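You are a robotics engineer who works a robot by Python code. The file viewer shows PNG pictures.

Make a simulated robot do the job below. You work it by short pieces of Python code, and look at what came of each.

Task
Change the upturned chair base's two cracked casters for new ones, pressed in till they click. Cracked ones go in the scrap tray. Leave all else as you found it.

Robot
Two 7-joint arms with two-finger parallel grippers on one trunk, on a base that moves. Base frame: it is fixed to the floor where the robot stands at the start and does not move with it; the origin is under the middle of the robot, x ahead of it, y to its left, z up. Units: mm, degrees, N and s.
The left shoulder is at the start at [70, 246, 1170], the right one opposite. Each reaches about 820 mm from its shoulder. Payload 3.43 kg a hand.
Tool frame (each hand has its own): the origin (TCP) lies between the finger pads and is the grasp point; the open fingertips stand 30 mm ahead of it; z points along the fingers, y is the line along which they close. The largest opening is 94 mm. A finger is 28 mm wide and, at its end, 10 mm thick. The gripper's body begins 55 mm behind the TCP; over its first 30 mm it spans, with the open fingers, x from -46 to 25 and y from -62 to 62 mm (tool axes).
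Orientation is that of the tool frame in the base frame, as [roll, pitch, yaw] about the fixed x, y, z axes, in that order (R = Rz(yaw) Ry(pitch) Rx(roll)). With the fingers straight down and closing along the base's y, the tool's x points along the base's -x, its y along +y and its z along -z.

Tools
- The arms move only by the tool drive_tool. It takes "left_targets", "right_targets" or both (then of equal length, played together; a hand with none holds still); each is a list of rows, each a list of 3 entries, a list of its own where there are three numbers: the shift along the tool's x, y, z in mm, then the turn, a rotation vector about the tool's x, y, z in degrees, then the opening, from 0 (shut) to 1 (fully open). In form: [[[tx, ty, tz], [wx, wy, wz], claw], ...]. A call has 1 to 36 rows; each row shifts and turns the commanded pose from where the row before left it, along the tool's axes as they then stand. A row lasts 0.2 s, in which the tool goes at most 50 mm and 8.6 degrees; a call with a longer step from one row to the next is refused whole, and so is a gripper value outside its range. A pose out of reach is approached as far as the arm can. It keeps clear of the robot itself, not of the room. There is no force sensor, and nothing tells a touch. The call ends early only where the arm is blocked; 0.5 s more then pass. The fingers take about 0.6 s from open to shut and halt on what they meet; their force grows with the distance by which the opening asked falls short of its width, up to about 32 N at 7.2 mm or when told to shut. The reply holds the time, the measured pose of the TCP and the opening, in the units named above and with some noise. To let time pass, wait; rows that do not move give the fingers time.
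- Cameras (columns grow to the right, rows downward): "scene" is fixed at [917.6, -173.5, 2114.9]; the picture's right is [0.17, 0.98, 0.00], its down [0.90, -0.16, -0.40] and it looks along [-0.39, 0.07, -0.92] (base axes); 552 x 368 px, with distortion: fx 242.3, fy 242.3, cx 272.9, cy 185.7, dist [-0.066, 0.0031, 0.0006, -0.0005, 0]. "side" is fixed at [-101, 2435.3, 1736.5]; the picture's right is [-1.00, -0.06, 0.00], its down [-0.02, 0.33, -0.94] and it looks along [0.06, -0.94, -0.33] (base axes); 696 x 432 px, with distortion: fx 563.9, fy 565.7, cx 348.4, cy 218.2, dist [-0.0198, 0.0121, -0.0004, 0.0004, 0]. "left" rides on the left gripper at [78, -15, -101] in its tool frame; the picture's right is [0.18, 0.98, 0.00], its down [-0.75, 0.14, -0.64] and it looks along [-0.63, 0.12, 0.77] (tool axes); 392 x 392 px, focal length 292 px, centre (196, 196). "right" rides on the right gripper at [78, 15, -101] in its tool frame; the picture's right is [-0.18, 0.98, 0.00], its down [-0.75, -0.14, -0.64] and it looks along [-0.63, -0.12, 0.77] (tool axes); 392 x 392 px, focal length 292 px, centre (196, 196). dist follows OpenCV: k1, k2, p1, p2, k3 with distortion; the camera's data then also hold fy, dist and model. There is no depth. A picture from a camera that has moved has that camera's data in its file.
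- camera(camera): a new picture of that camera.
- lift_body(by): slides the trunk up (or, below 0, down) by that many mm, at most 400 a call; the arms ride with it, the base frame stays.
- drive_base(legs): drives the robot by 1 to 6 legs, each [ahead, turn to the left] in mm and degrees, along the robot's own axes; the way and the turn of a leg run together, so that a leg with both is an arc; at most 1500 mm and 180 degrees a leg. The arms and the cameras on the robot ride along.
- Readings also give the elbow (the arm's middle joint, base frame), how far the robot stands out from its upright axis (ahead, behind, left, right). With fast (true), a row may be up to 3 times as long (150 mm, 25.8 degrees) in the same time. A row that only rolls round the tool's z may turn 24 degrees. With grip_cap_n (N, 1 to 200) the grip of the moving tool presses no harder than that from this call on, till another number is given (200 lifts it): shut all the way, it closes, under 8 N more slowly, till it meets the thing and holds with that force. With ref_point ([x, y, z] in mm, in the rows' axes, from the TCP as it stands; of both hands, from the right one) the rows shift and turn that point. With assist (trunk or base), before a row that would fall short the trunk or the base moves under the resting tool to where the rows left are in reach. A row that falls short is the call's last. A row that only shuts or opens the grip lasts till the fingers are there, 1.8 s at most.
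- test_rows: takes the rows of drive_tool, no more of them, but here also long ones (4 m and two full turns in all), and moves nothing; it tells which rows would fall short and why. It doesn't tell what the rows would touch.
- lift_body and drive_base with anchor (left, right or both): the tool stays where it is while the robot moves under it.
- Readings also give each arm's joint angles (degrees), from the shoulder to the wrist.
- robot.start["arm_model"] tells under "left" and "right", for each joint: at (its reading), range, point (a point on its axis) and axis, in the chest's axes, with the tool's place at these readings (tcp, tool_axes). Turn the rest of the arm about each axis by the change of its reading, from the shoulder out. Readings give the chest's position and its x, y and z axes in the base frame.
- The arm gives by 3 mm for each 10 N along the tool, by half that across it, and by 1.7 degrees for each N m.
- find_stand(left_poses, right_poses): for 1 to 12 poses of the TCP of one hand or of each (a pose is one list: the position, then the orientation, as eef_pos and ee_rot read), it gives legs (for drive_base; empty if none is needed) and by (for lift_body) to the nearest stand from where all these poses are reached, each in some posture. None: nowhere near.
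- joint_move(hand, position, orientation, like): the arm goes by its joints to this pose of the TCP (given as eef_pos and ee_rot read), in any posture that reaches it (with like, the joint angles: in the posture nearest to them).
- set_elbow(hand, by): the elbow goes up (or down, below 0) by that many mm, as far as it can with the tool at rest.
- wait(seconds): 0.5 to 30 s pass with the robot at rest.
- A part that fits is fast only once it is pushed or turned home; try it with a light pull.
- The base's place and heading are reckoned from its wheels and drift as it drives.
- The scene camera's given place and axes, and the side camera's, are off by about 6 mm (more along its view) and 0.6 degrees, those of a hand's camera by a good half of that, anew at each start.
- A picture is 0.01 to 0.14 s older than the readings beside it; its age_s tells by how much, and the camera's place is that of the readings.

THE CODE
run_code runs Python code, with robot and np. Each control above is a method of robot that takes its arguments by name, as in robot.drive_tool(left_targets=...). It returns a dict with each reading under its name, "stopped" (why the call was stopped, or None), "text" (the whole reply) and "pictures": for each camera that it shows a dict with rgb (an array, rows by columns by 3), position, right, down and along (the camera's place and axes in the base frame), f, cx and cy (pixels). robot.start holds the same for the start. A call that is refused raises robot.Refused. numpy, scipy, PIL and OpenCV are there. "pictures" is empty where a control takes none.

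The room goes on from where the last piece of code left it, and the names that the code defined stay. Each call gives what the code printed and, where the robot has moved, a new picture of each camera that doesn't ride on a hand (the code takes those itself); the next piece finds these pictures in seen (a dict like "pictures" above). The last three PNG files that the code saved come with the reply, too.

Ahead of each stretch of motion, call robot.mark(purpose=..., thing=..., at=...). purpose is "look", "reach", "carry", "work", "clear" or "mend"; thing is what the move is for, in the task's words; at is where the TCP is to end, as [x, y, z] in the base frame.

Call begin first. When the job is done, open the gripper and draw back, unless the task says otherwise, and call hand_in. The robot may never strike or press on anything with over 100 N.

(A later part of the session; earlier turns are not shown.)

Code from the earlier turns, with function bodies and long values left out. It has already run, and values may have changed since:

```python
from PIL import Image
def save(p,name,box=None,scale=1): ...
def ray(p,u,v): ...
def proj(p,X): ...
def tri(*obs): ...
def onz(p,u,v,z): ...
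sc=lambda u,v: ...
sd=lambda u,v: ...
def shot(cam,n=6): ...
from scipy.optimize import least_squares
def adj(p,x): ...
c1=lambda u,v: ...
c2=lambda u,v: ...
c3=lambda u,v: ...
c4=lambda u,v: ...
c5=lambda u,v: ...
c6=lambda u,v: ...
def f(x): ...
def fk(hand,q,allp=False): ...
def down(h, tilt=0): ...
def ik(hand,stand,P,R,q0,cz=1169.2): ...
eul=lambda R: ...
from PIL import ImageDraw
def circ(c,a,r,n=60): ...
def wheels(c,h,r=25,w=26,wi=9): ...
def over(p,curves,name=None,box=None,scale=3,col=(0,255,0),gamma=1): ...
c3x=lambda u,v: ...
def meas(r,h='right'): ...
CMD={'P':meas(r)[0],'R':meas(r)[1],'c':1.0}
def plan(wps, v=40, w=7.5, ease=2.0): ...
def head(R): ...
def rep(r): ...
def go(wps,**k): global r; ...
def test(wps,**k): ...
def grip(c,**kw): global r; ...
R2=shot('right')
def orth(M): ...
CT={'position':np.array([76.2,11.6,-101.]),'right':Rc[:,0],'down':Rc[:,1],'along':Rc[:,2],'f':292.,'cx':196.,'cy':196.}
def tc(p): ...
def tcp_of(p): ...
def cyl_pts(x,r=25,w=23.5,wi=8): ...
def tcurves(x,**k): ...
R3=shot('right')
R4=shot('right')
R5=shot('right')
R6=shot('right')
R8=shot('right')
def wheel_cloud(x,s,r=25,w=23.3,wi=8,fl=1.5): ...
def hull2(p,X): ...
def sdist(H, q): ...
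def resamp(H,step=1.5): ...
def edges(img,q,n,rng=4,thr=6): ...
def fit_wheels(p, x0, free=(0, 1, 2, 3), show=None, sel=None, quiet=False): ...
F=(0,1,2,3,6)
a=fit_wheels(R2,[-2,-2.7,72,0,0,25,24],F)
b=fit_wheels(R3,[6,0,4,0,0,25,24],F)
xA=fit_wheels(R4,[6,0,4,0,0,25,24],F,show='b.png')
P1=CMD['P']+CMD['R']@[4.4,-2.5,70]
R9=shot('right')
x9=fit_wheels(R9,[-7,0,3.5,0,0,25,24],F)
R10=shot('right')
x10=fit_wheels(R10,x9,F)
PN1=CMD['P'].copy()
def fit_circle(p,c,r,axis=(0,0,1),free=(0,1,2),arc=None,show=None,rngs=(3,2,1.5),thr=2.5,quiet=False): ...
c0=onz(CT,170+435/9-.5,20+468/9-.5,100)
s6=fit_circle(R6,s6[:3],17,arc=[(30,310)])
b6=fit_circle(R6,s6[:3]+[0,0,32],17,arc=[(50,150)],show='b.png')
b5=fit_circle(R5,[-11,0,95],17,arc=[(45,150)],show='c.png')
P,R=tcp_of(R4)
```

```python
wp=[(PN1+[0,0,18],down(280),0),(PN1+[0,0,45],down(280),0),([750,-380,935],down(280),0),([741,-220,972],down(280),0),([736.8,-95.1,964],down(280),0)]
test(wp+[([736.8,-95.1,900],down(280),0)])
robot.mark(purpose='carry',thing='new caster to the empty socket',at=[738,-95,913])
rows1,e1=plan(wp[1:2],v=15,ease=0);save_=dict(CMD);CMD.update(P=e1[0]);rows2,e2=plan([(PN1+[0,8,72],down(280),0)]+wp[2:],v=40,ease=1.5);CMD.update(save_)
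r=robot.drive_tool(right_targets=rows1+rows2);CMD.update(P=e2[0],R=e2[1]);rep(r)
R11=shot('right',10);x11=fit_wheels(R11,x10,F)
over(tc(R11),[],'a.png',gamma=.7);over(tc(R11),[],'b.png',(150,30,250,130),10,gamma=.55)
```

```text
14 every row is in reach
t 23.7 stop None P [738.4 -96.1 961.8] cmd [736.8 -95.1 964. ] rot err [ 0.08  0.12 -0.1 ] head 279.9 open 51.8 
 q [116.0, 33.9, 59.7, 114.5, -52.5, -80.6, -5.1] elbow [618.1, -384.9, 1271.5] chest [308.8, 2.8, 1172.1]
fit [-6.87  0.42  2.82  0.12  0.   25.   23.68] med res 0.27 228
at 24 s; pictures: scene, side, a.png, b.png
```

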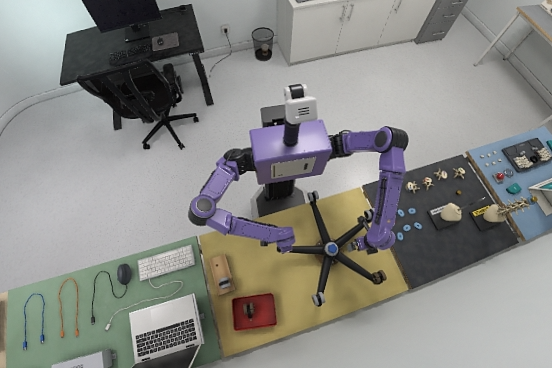

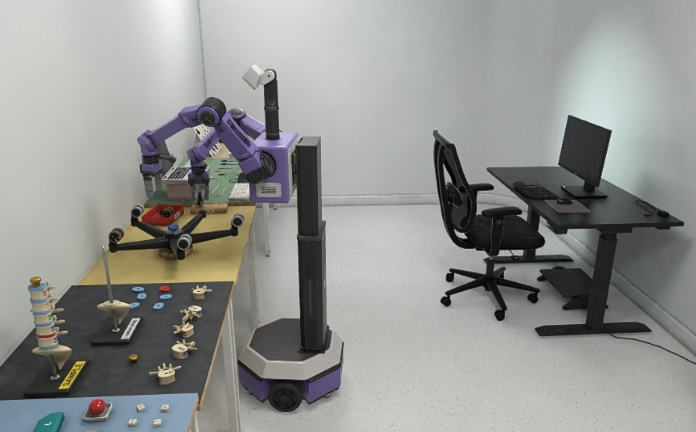

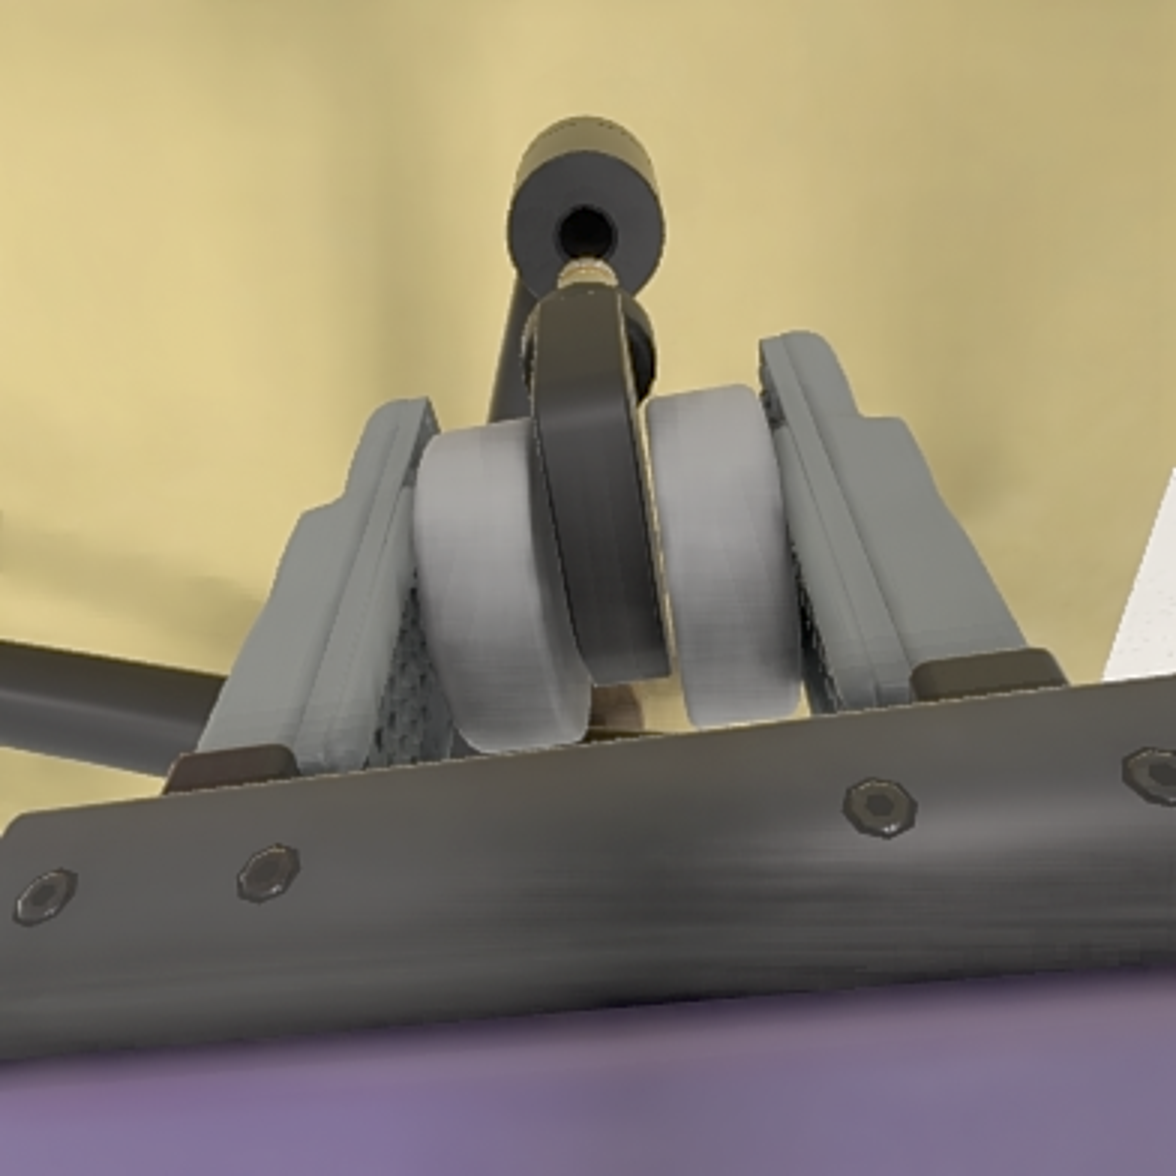

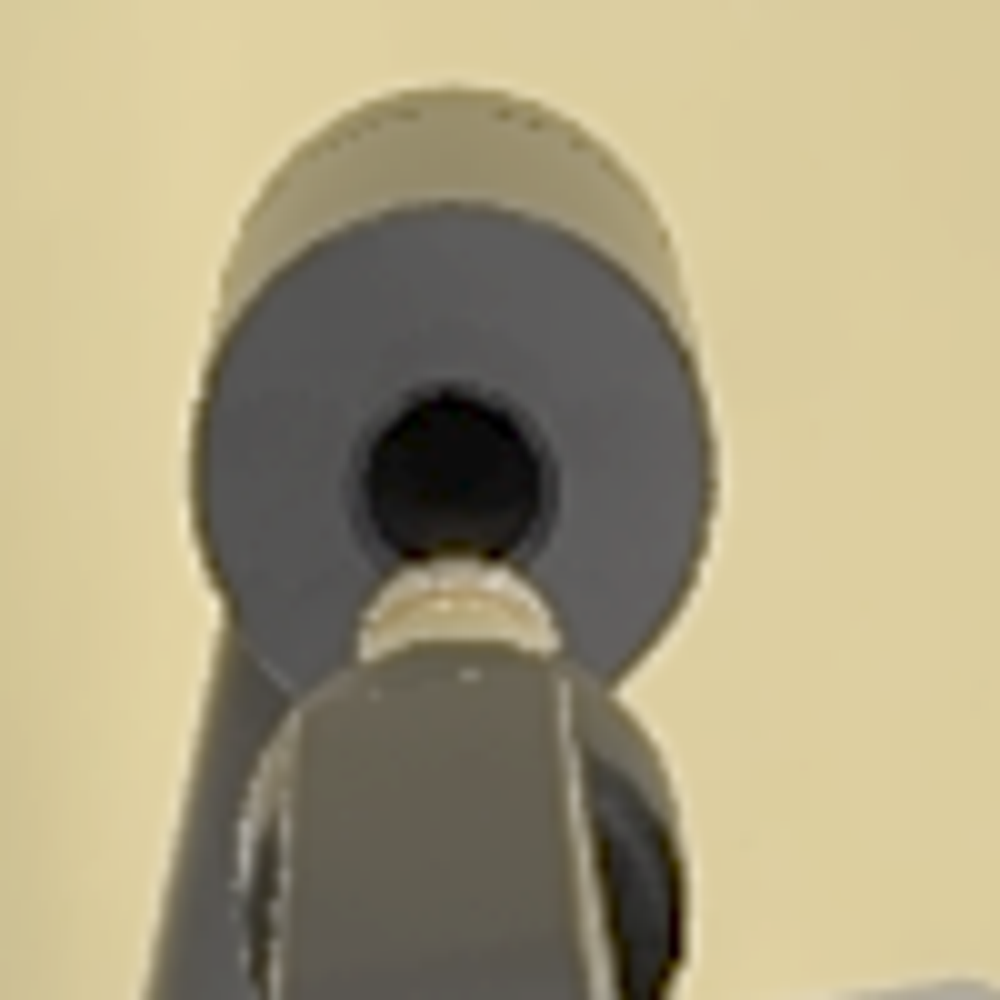

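```python
c0=onz(CT,150+455/10-.5,30+478/10-.5,90);print(c0)
s11=fit_circle(R11,c0,17,arc=[(310,205)],show='a.png')
b11=fit_circle(R11,s11[:3]+[0,0,30],17,arc=[(35,145)])
P,R=tcp_of(R11);print(P,(P+R@s11[:3]).round(1))
col10=fit_circle(R10,[13.3,.4,40],11,free=(0,1,2),arc=[(20,160)],show='b.png')
col10b=fit_circle(R10,[13.3,.4,40],11,free=(0,1,3),arc=[(20,160)])
sx,sy=x11[0]+20,x11[1]
over(tc(R11),[circ([sx,sy,z],[0,0,1],rr) for z,rr in((41,11),(55,5.5),(60,5.5),(65,5.5))]+[circ(s11[:3],[0,0,1],7)],'c.png',(165,55,225,125),14,gamma=.6)
```

```text
[15.9 -0.2 90. ]
Traceback (most recent call last):
  File "code21", line 3, in <module>
    s11=fit_circle(R11,c0,17,arc=[(310,205)],show='a.png')
  File "code19", line 10, in fit_circle
    e,ok=edges(img,q[m],n[m],rng,thr);e=e[ok]
                                        ~^^^^
IndexError: arrays used as indices must be of integer (or boolean) type
at 24 s; pictures: none, as the robot has not moved
```

```python
s11=fit_circle(R11,c0,17,arc=[(-50,205)],show='a.png')
b11=fit_circle(R11,s11[:3]+[0,0,30],17,arc=[(35,145)])
P,R=tcp_of(R11);print(P,(P+R@s11[:3]).round(1))
col10=fit_circle(R10,[13.3,.4,40],11,free=(0,1,2),arc=[(20,160)],show='b.png')
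col10b=fit_circle(R10,[13.3,.4,40],11,free=(0,1,3),arc=[(20,160)])
sx,sy=x11[0]+20,x11[1]
over(tc(R11),[circ([sx,sy,z],[0,0,1],rr) for z,rr in((41,11),(55,5.5),(60,5.5),(65,5.5))]+[circ(s11[:3],[0,0,1],7)],'c.png',(165,55,225,125),14,gamma=.6)
```

```text
circle [14.72 -0.62 91.64 17.  ] res 0.1 121
circle [ 15.17  -0.62 119.93  17.  ] res 0.1 45
[739.08002512 -93.79722623 961.54485663] [ 741.9 -108.   869.9]
circle [14.23  0.08 37.5  11.  ] res 0.1 53
circle [13.11 -0.13 40.   11.2 ] res 0.1 53
at 24 s; pictures: a.png, b.png, c.png
```

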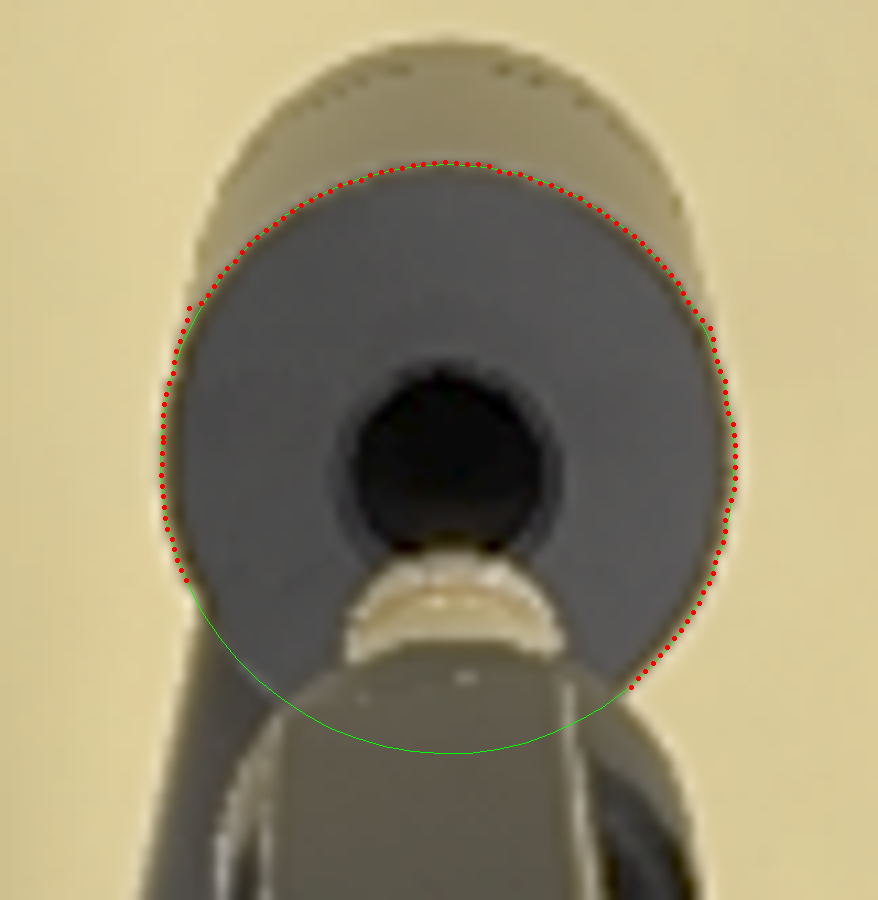

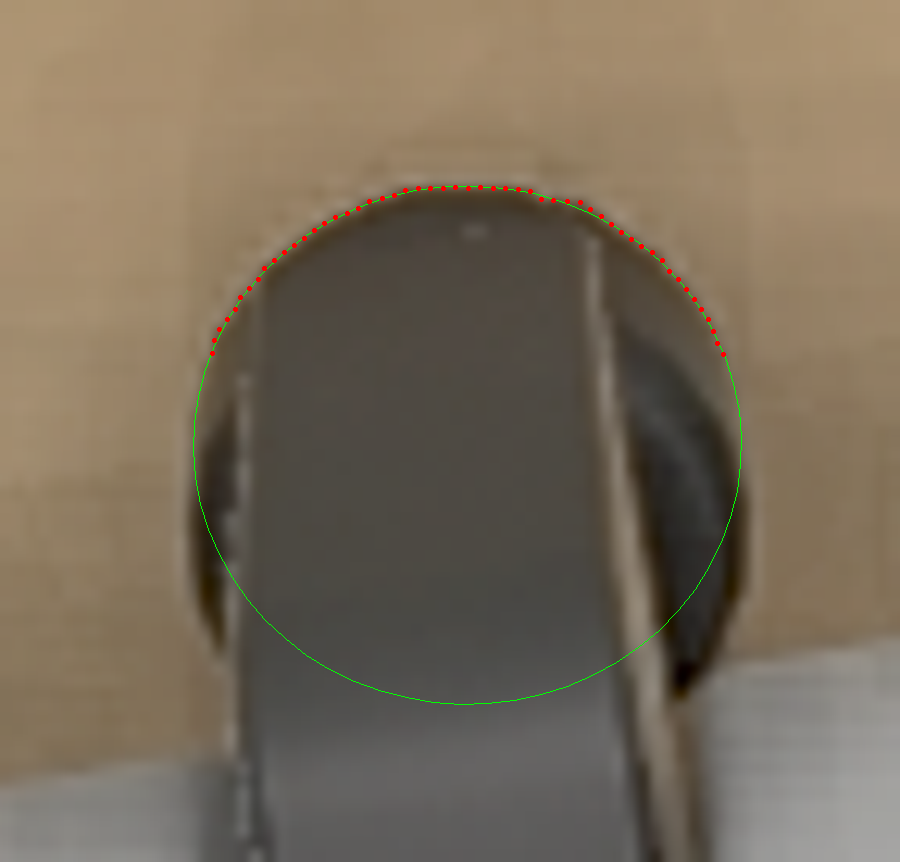

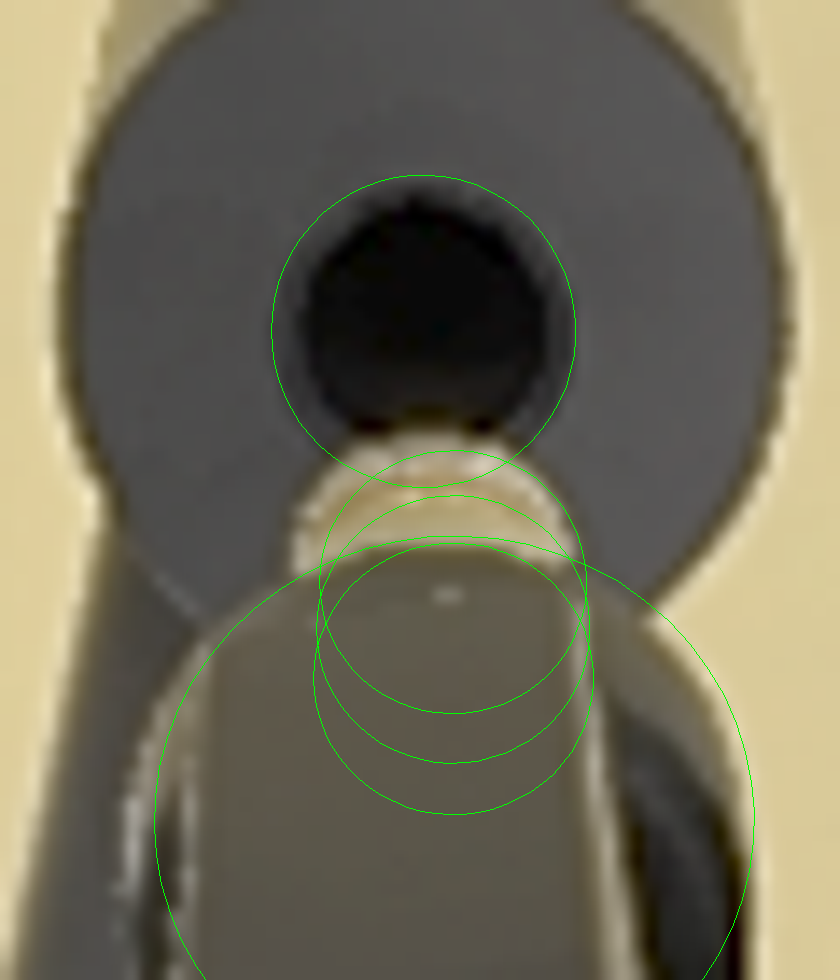

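```python
go([(CMD['P']+CMD['R']@[1.3,-0.2,19],CMD['R'],0)],v=10,ease=1)
R12=shot('right',10)
s12=fit_circle(R12,[13.4,-.4,72.6],17,arc=[(-40,205)],show='a.png')
st=fit_circle(R12,[13.2,-.4,67],5.5,free=(0,1),arc=[(40,140)],rngs=(2,1.5))
over(tc(R12),[circ(s12[:3],[0,0,1],7),circ(s12[:3],[0,0,1],5.5)],'b.png',(165,55,225,125),14,gamma=.6)
over(tc(R12),[],'c.png',(165,55,225,125),14,gamma=.6)
```

```text
t 24.6 stop None P [740.4 -96.8 942.7] cmd [737.2 -96.3 945. ] rot err [0.08 0.12 0.  ] head 280.0 open 51.8 
 q [113.7, 33.8, 59.2, 114.1, -55.3, -79.3, -5.1] elbow [620.2, -385.2, 1258.2] chest [310.2, 3.2, 1169.5]
circle [12.49  0.1  73.37 17.  ] res 0.09 121
circle [13.18 -0.47 67.    5.5 ] res 0.2 17
at 25 s; pictures: scene, side, a.png, b.png, c.png
```

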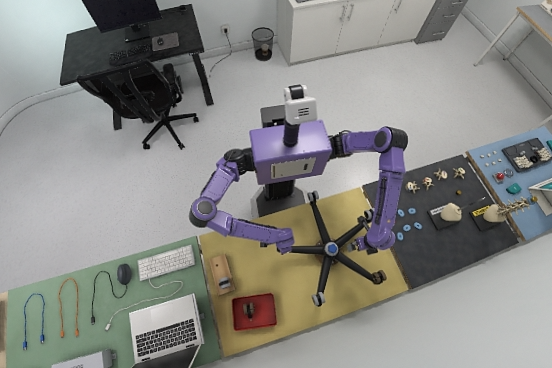

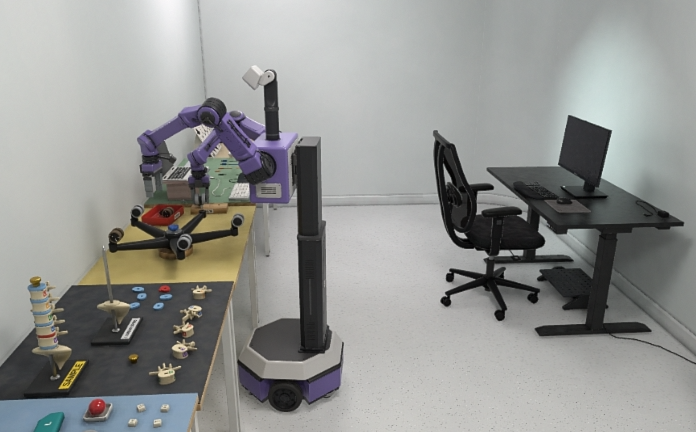

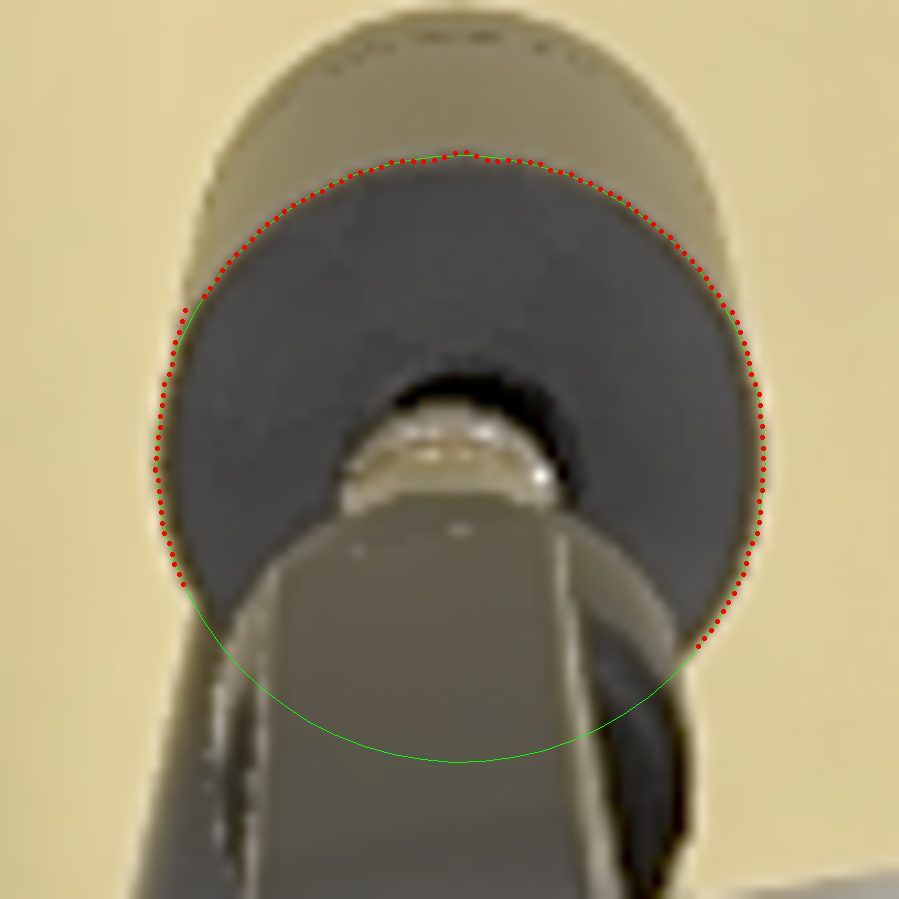

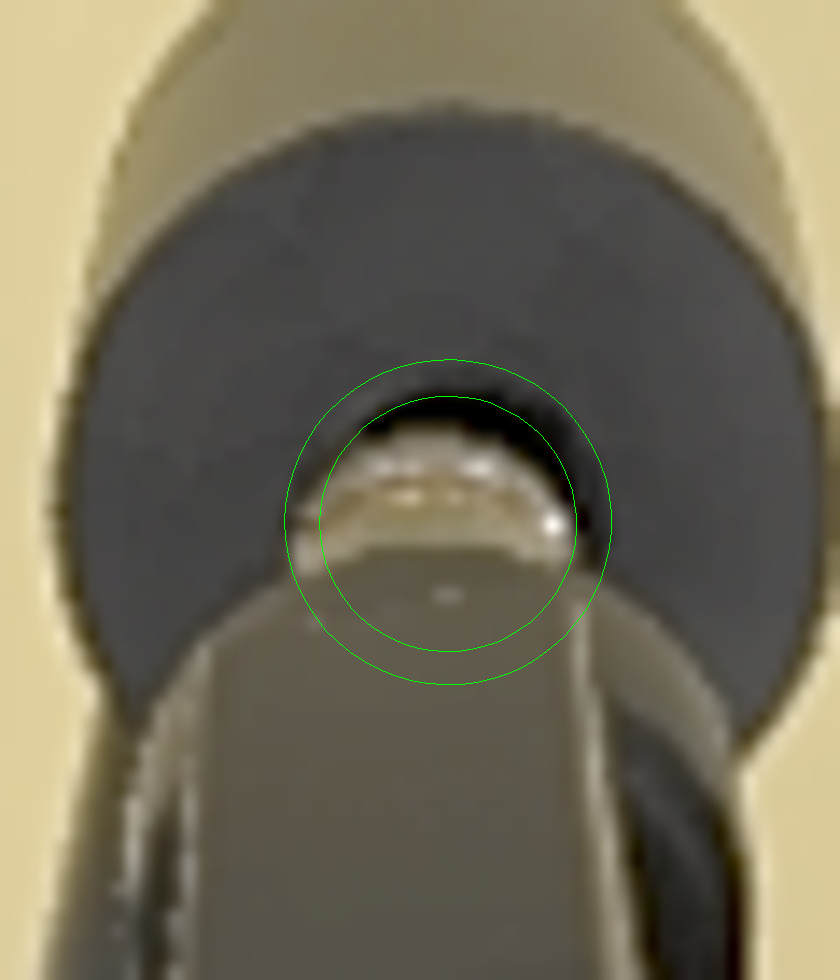

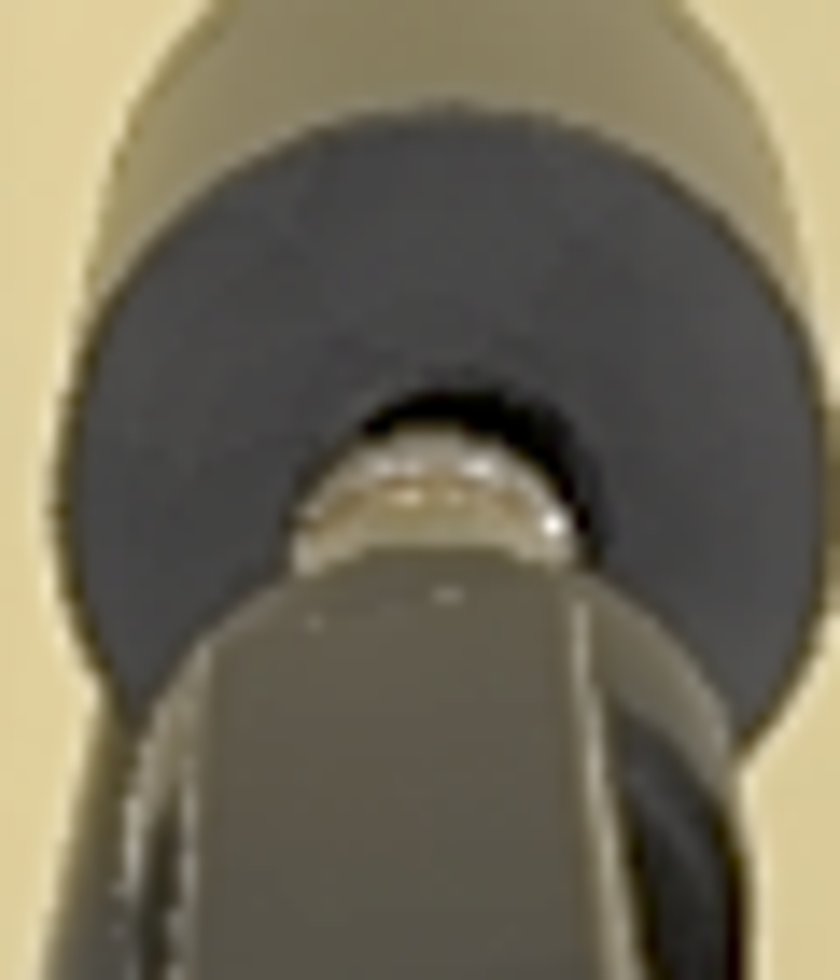

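```python
robot.mark(purpose='work',thing='press the new caster into its socket',at=(CMD['P']+[0,0,-32]).tolist())
P12=CMD['P'].copy()
go([(CMD['P']+CMD['R']@[-.5,.5,3],CMD['R'],0),(CMD['P']+CMD['R']@[-.5,.5,16],CMD['R'],0)],v=4,ease=0)
R13=shot('right',8)
x13=fit_wheels(R13,x11,F)
s13=fit_circle(R13,[13.1,-.4,57.4],17,arc=[(-25,195)],show='a.png')
```

```text
t 26.0 stop None P [738.5 -95.6 927.1] cmd [736.6 -95.9 929. ] rot err [0.38 0.17 0.  ] head 280.0 open 51.8 
 q [112.1, 33.1, 58.2, 113.8, -57.8, -77.0, -5.3] elbow [620.5, -381.5, 1249.8] chest [310.4, 3.5, 1169.5]
fit [-6.91  0.4   2.9   0.18  0.   25.   23.7 ] med res 0.28 225
circle [14.97 -0.06 56.49 17.  ] res 0.1 116
at 26 s; pictures: scene, side, a.png
```

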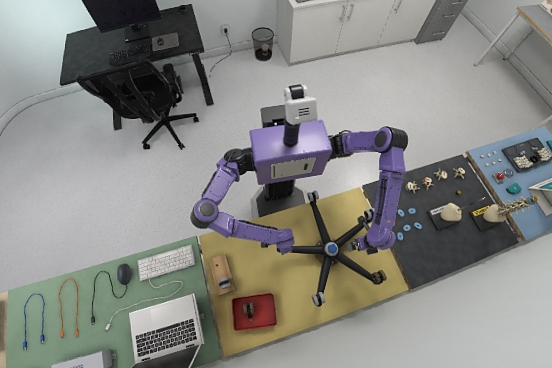

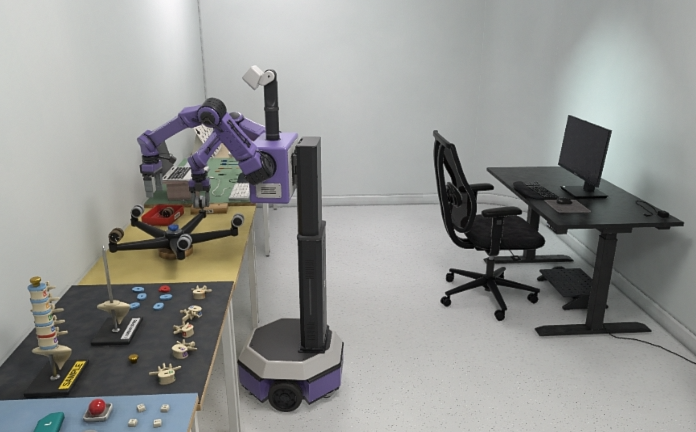

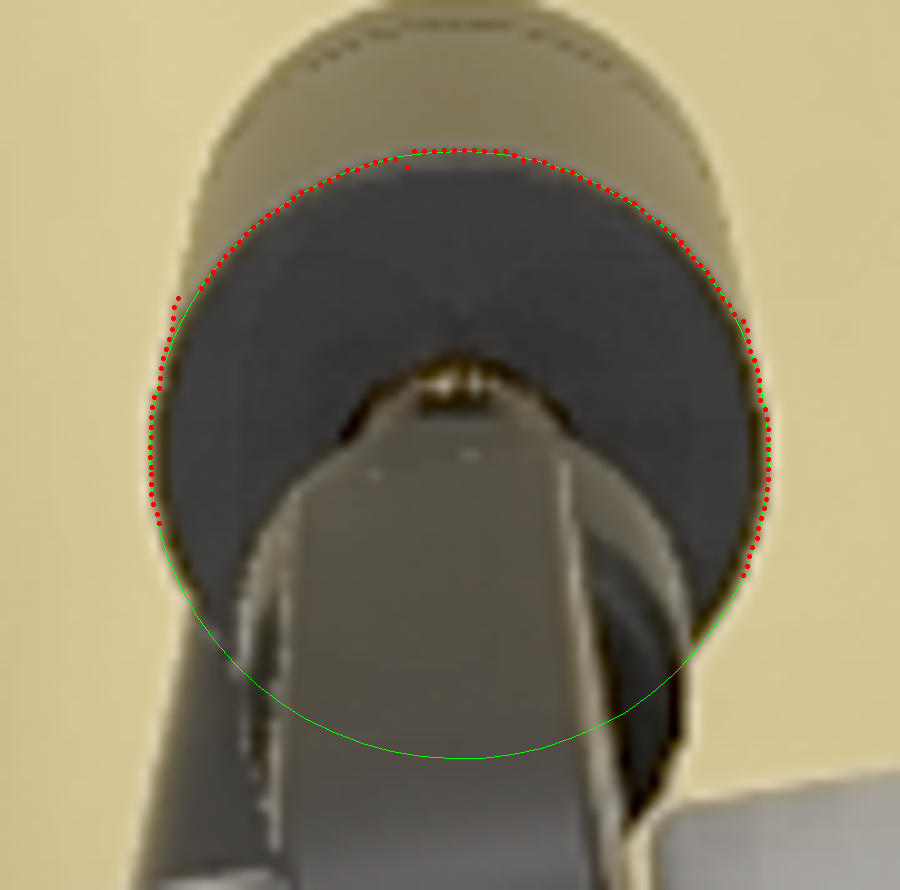

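```python
P13=CMD['P'].copy()
go([(CMD['P']+CMD['R']@[.7,0,8],CMD['R'],0),(CMD['P']+CMD['R']@[.7,0,23],CMD['R'],0)],v=4,ease=1)
R14=shot('right',8);D14=shot('side')
x14=fit_wheels(R14,x11,F)
s14=fit_circle(R14,[14,-.2,42],17,arc=[(-15,195)],show='a.png',rngs=(5,3,2))
print('wheel above socket',s14[2]-x14[2],tcp_of(R14)[0])
over(tc(R14),[],'b.png',(100,50,300,250),5,gamma=.6);save(D14,'c.png',(170,170,250,250),10)
```

```text
t 27.7 stop None P [739.1 -94.5 913.9] cmd [736.8 -96.6 906. ] rot err [ 0.74 -0.17 -0.  ] head 280.0 open 51.8 
 q [110.6, 32.7, 57.2, 113.2, -60.3, -74.9, -5.8] elbow [625.0, -378.0, 1244.2] chest [306.8, 3.8, 1170.6]
fit [-6.91  0.41  2.88  0.16  0.   25.   23.71] med res 0.27 225
circle [14.58 -0.13 43.09 17.  ] res 0.1 117
wheel above socket 40.212132580072236 [739.01389299 -94.46640273 914.09138369]
at 28 s; pictures: scene, side, a.png, b.png, c.png
```

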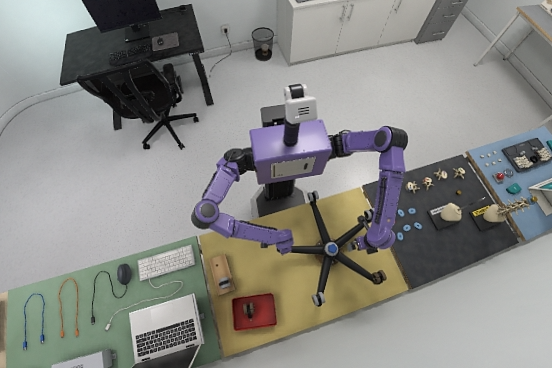

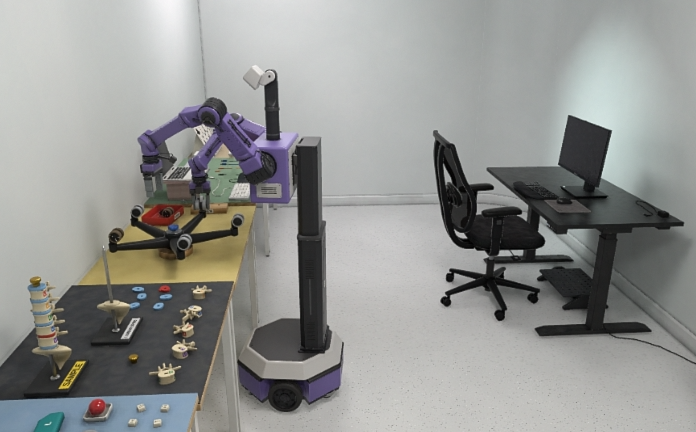

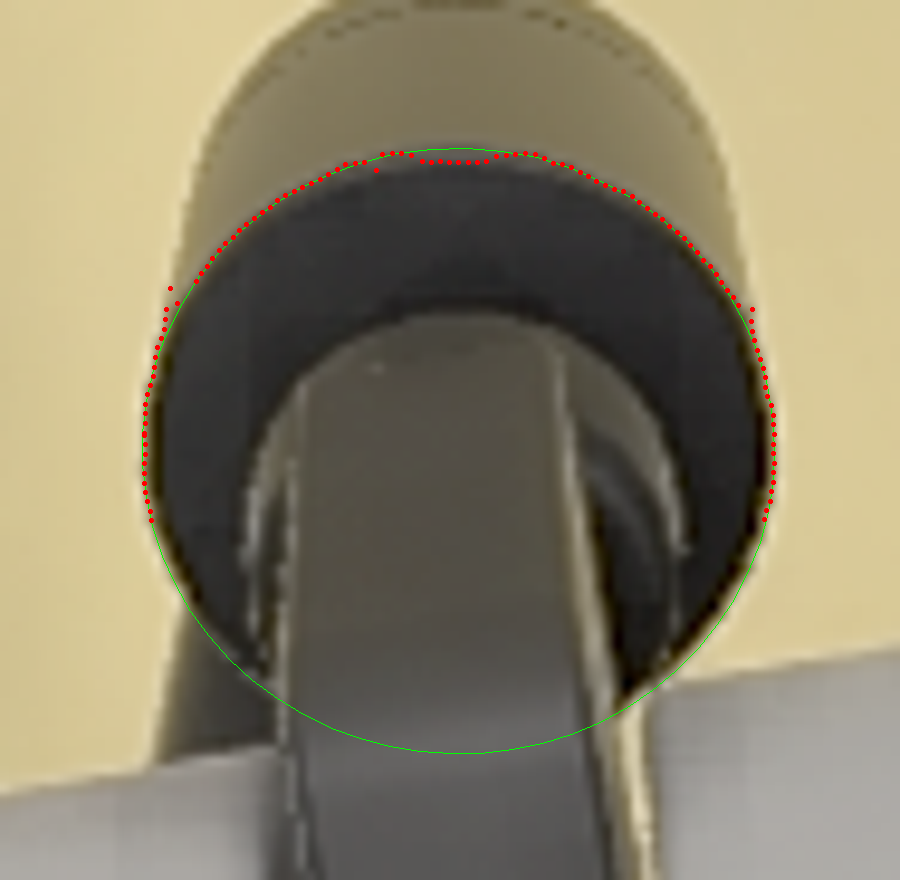

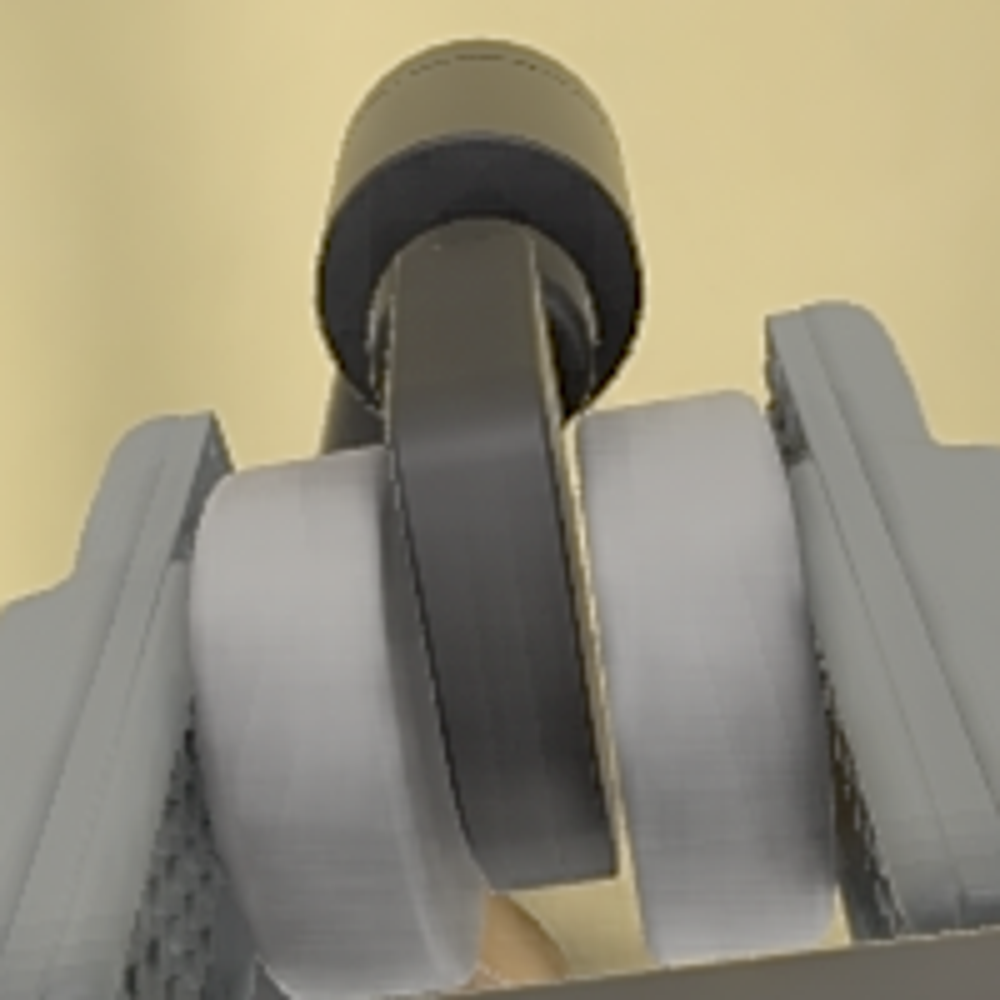

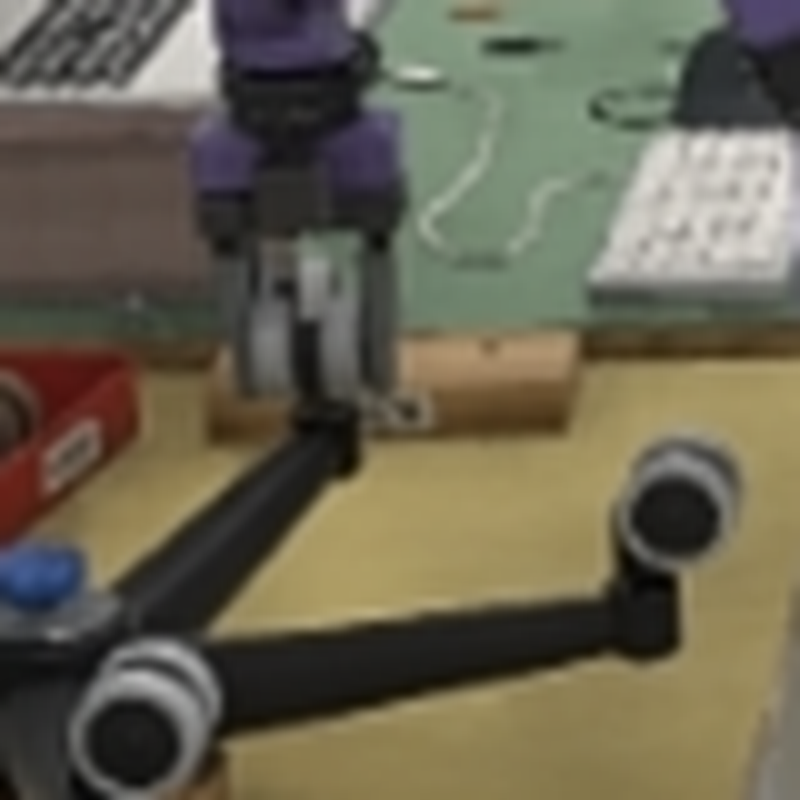

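```python
go([(CMD['P']+[0,0,-4.5],CMD['R'],0)],v=2.5,ease=0)
R15=shot('right',8)
x15=fit_wheels(R15,x11,F)
s15=fit_circle(R15,s14[:3],17,arc=[(-15,195)],rngs=(5,3,2))
for p in(R11,R12,R13,R14,R15):
    z={id(R11):s11,id(R12):s12,id(R13):s13,id(R14):s14,id(R15):s15}[id(p)]
    b=fit_circle(p,z[:3]+[0,0,30],17,arc=[(35,145)],free=(1,2),quiet=True);print(z.round(2),b.round(2))
im=Image.new('RGB',(1400,900));im.paste(over(tc(R14),[],None,(160,50,230,140),10,gamma=.55),(0,0));im.paste(over(tc(R15),[],None,(160,50,230,140),10,gamma=.55),(700,0));im.save('a.png')
```

```text
t 28.4 stop None P [738.9 -96.3 912.6] cmd [736.8 -96.6 901.5] rot err [ 0.86 -0.26 -0.1 ] head 279.9 open 52.3 
 q [110.5, 32.7, 57.1, 113.0, -60.4, -74.7, -5.9] elbow [624.7, -379.9, 1244.8] chest [308.4, 1.4, 1168.4]
fit [-7.670e+00  3.400e-01  3.330e+00  2.000e-02  0.000e+00  2.500e+01
  2.398e+01] med res 0.29 230
circle [13.03  0.22 41.51 17.  ] res 0.1 117
[14.72 -0.62 91.64 17.  ] [ 14.72  -0.72 122.29  17.  ]
[12.49  0.1  73.37 17.  ] [1.2490e+01 5.0000e-02 1.0425e+02 1.7000e+01]
[14.97 -0.06 56.49 17.  ] [14.97 -0.11 87.98 17.  ]
[14.58 -0.13 43.09 17.  ] [ 1.458e+01 -6.000e-02  7.525e+01  1.700e+01]
[13.03  0.22 41.51 17.  ] [13.03  0.32 73.73 17.  ]
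at 28 s; pictures: scene, side, a.png
```

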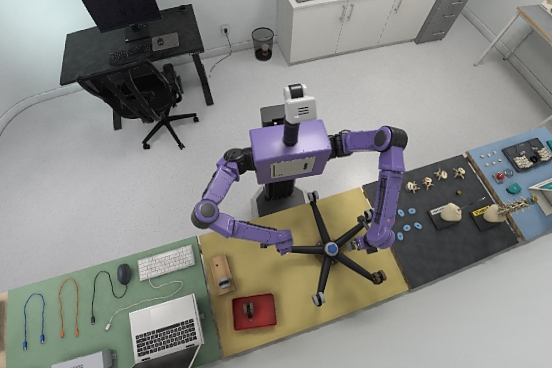

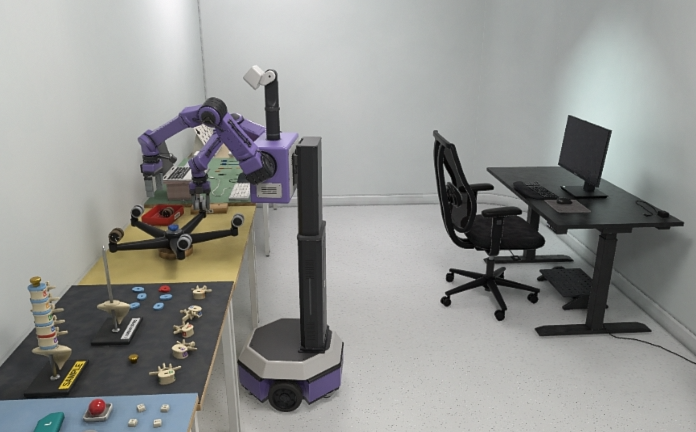

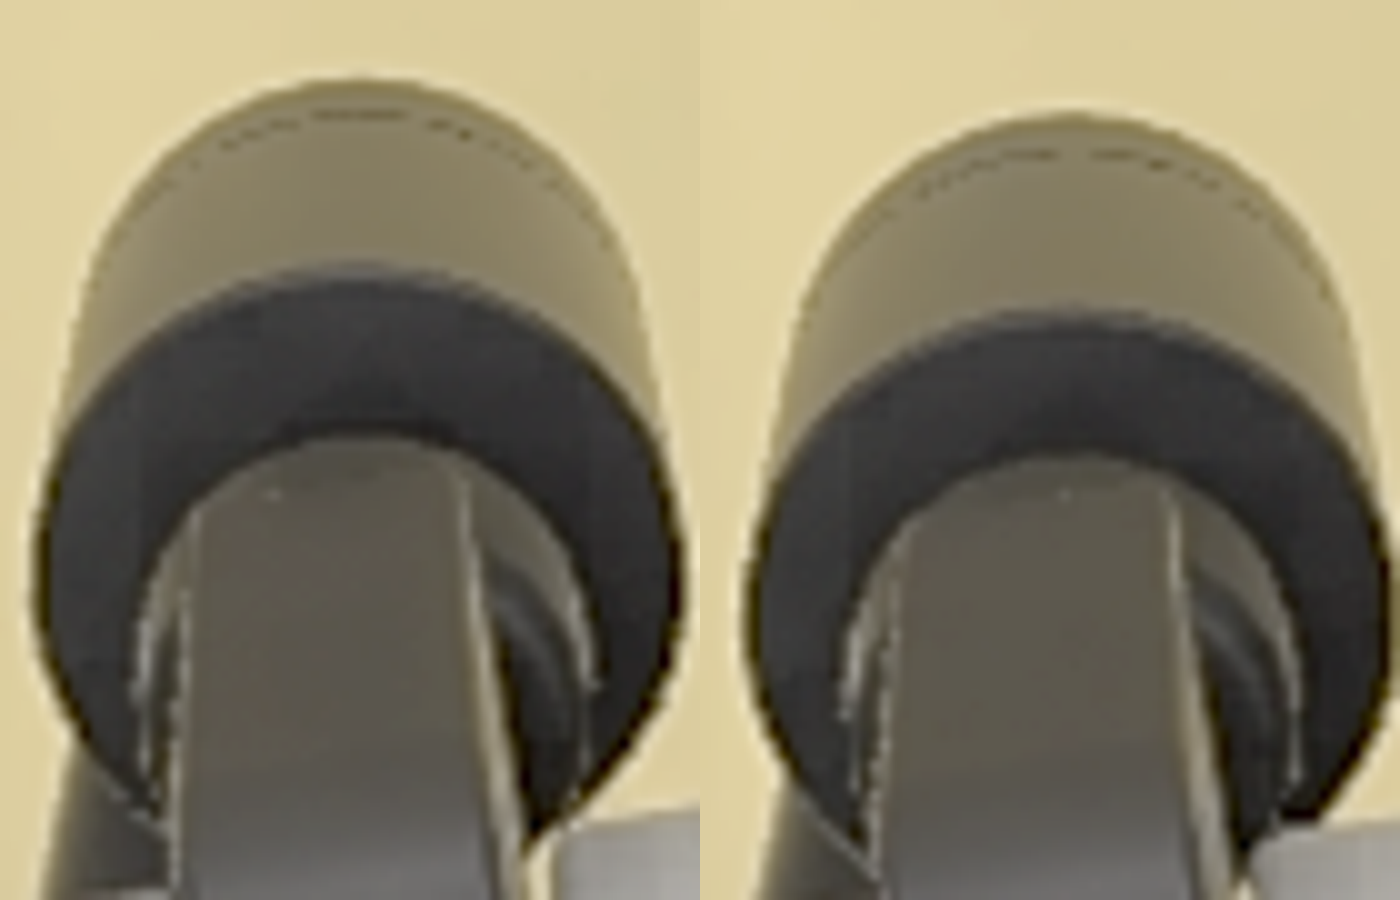

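```python
robot.mark(purpose='work',thing='light pull to check the new caster',at=[738.9,-96.3,913])
go([(np.array([CMD['P'][0],CMD['P'][1],917.8]),CMD['R'],0)],v=5,ease=1)
R16=shot('right',8)
x16=fit_wheels(R16,x15,F)
s16=fit_circle(R16,s15[:3],17,arc=[(-15,195)],rngs=(5,3,2));print(tcp_of(R15)[0],tcp_of(R16)[0])
im=Image.new('RGB',(1400,900));im.paste(over(tc(R15),[],None,(160,50,230,140),10,gamma=.55),(0,0));im.paste(over(tc(R16),[],None,(160,50,230,140),10,gamma=.55),(700,0));im.save('a.png')
```

```text
t 29.5 stop None P [739.5 -97.2 912.4] cmd [736.8 -96.6 917.8] rot err [ 0.71  0.02 -0.1 ] head 279.9 open 52.0 
 q [110.6, 33.3, 57.5, 113.8, -60.3, -75.3, -5.4] elbow [625.3, -383.7, 1240.1] chest [311.6, 2.0, 1169.5]
fit [-8.09  0.31  3.68 -0.04  0.   25.   24.1 ] med res 0.28 228
circle [12.38  0.23 41.64 17.  ] res 0.11 115
[740.80301329 -96.54316934 913.27461061] [741.18117698 -96.56958982 912.34797658]
at 29 s; pictures: scene, side, a.png
```

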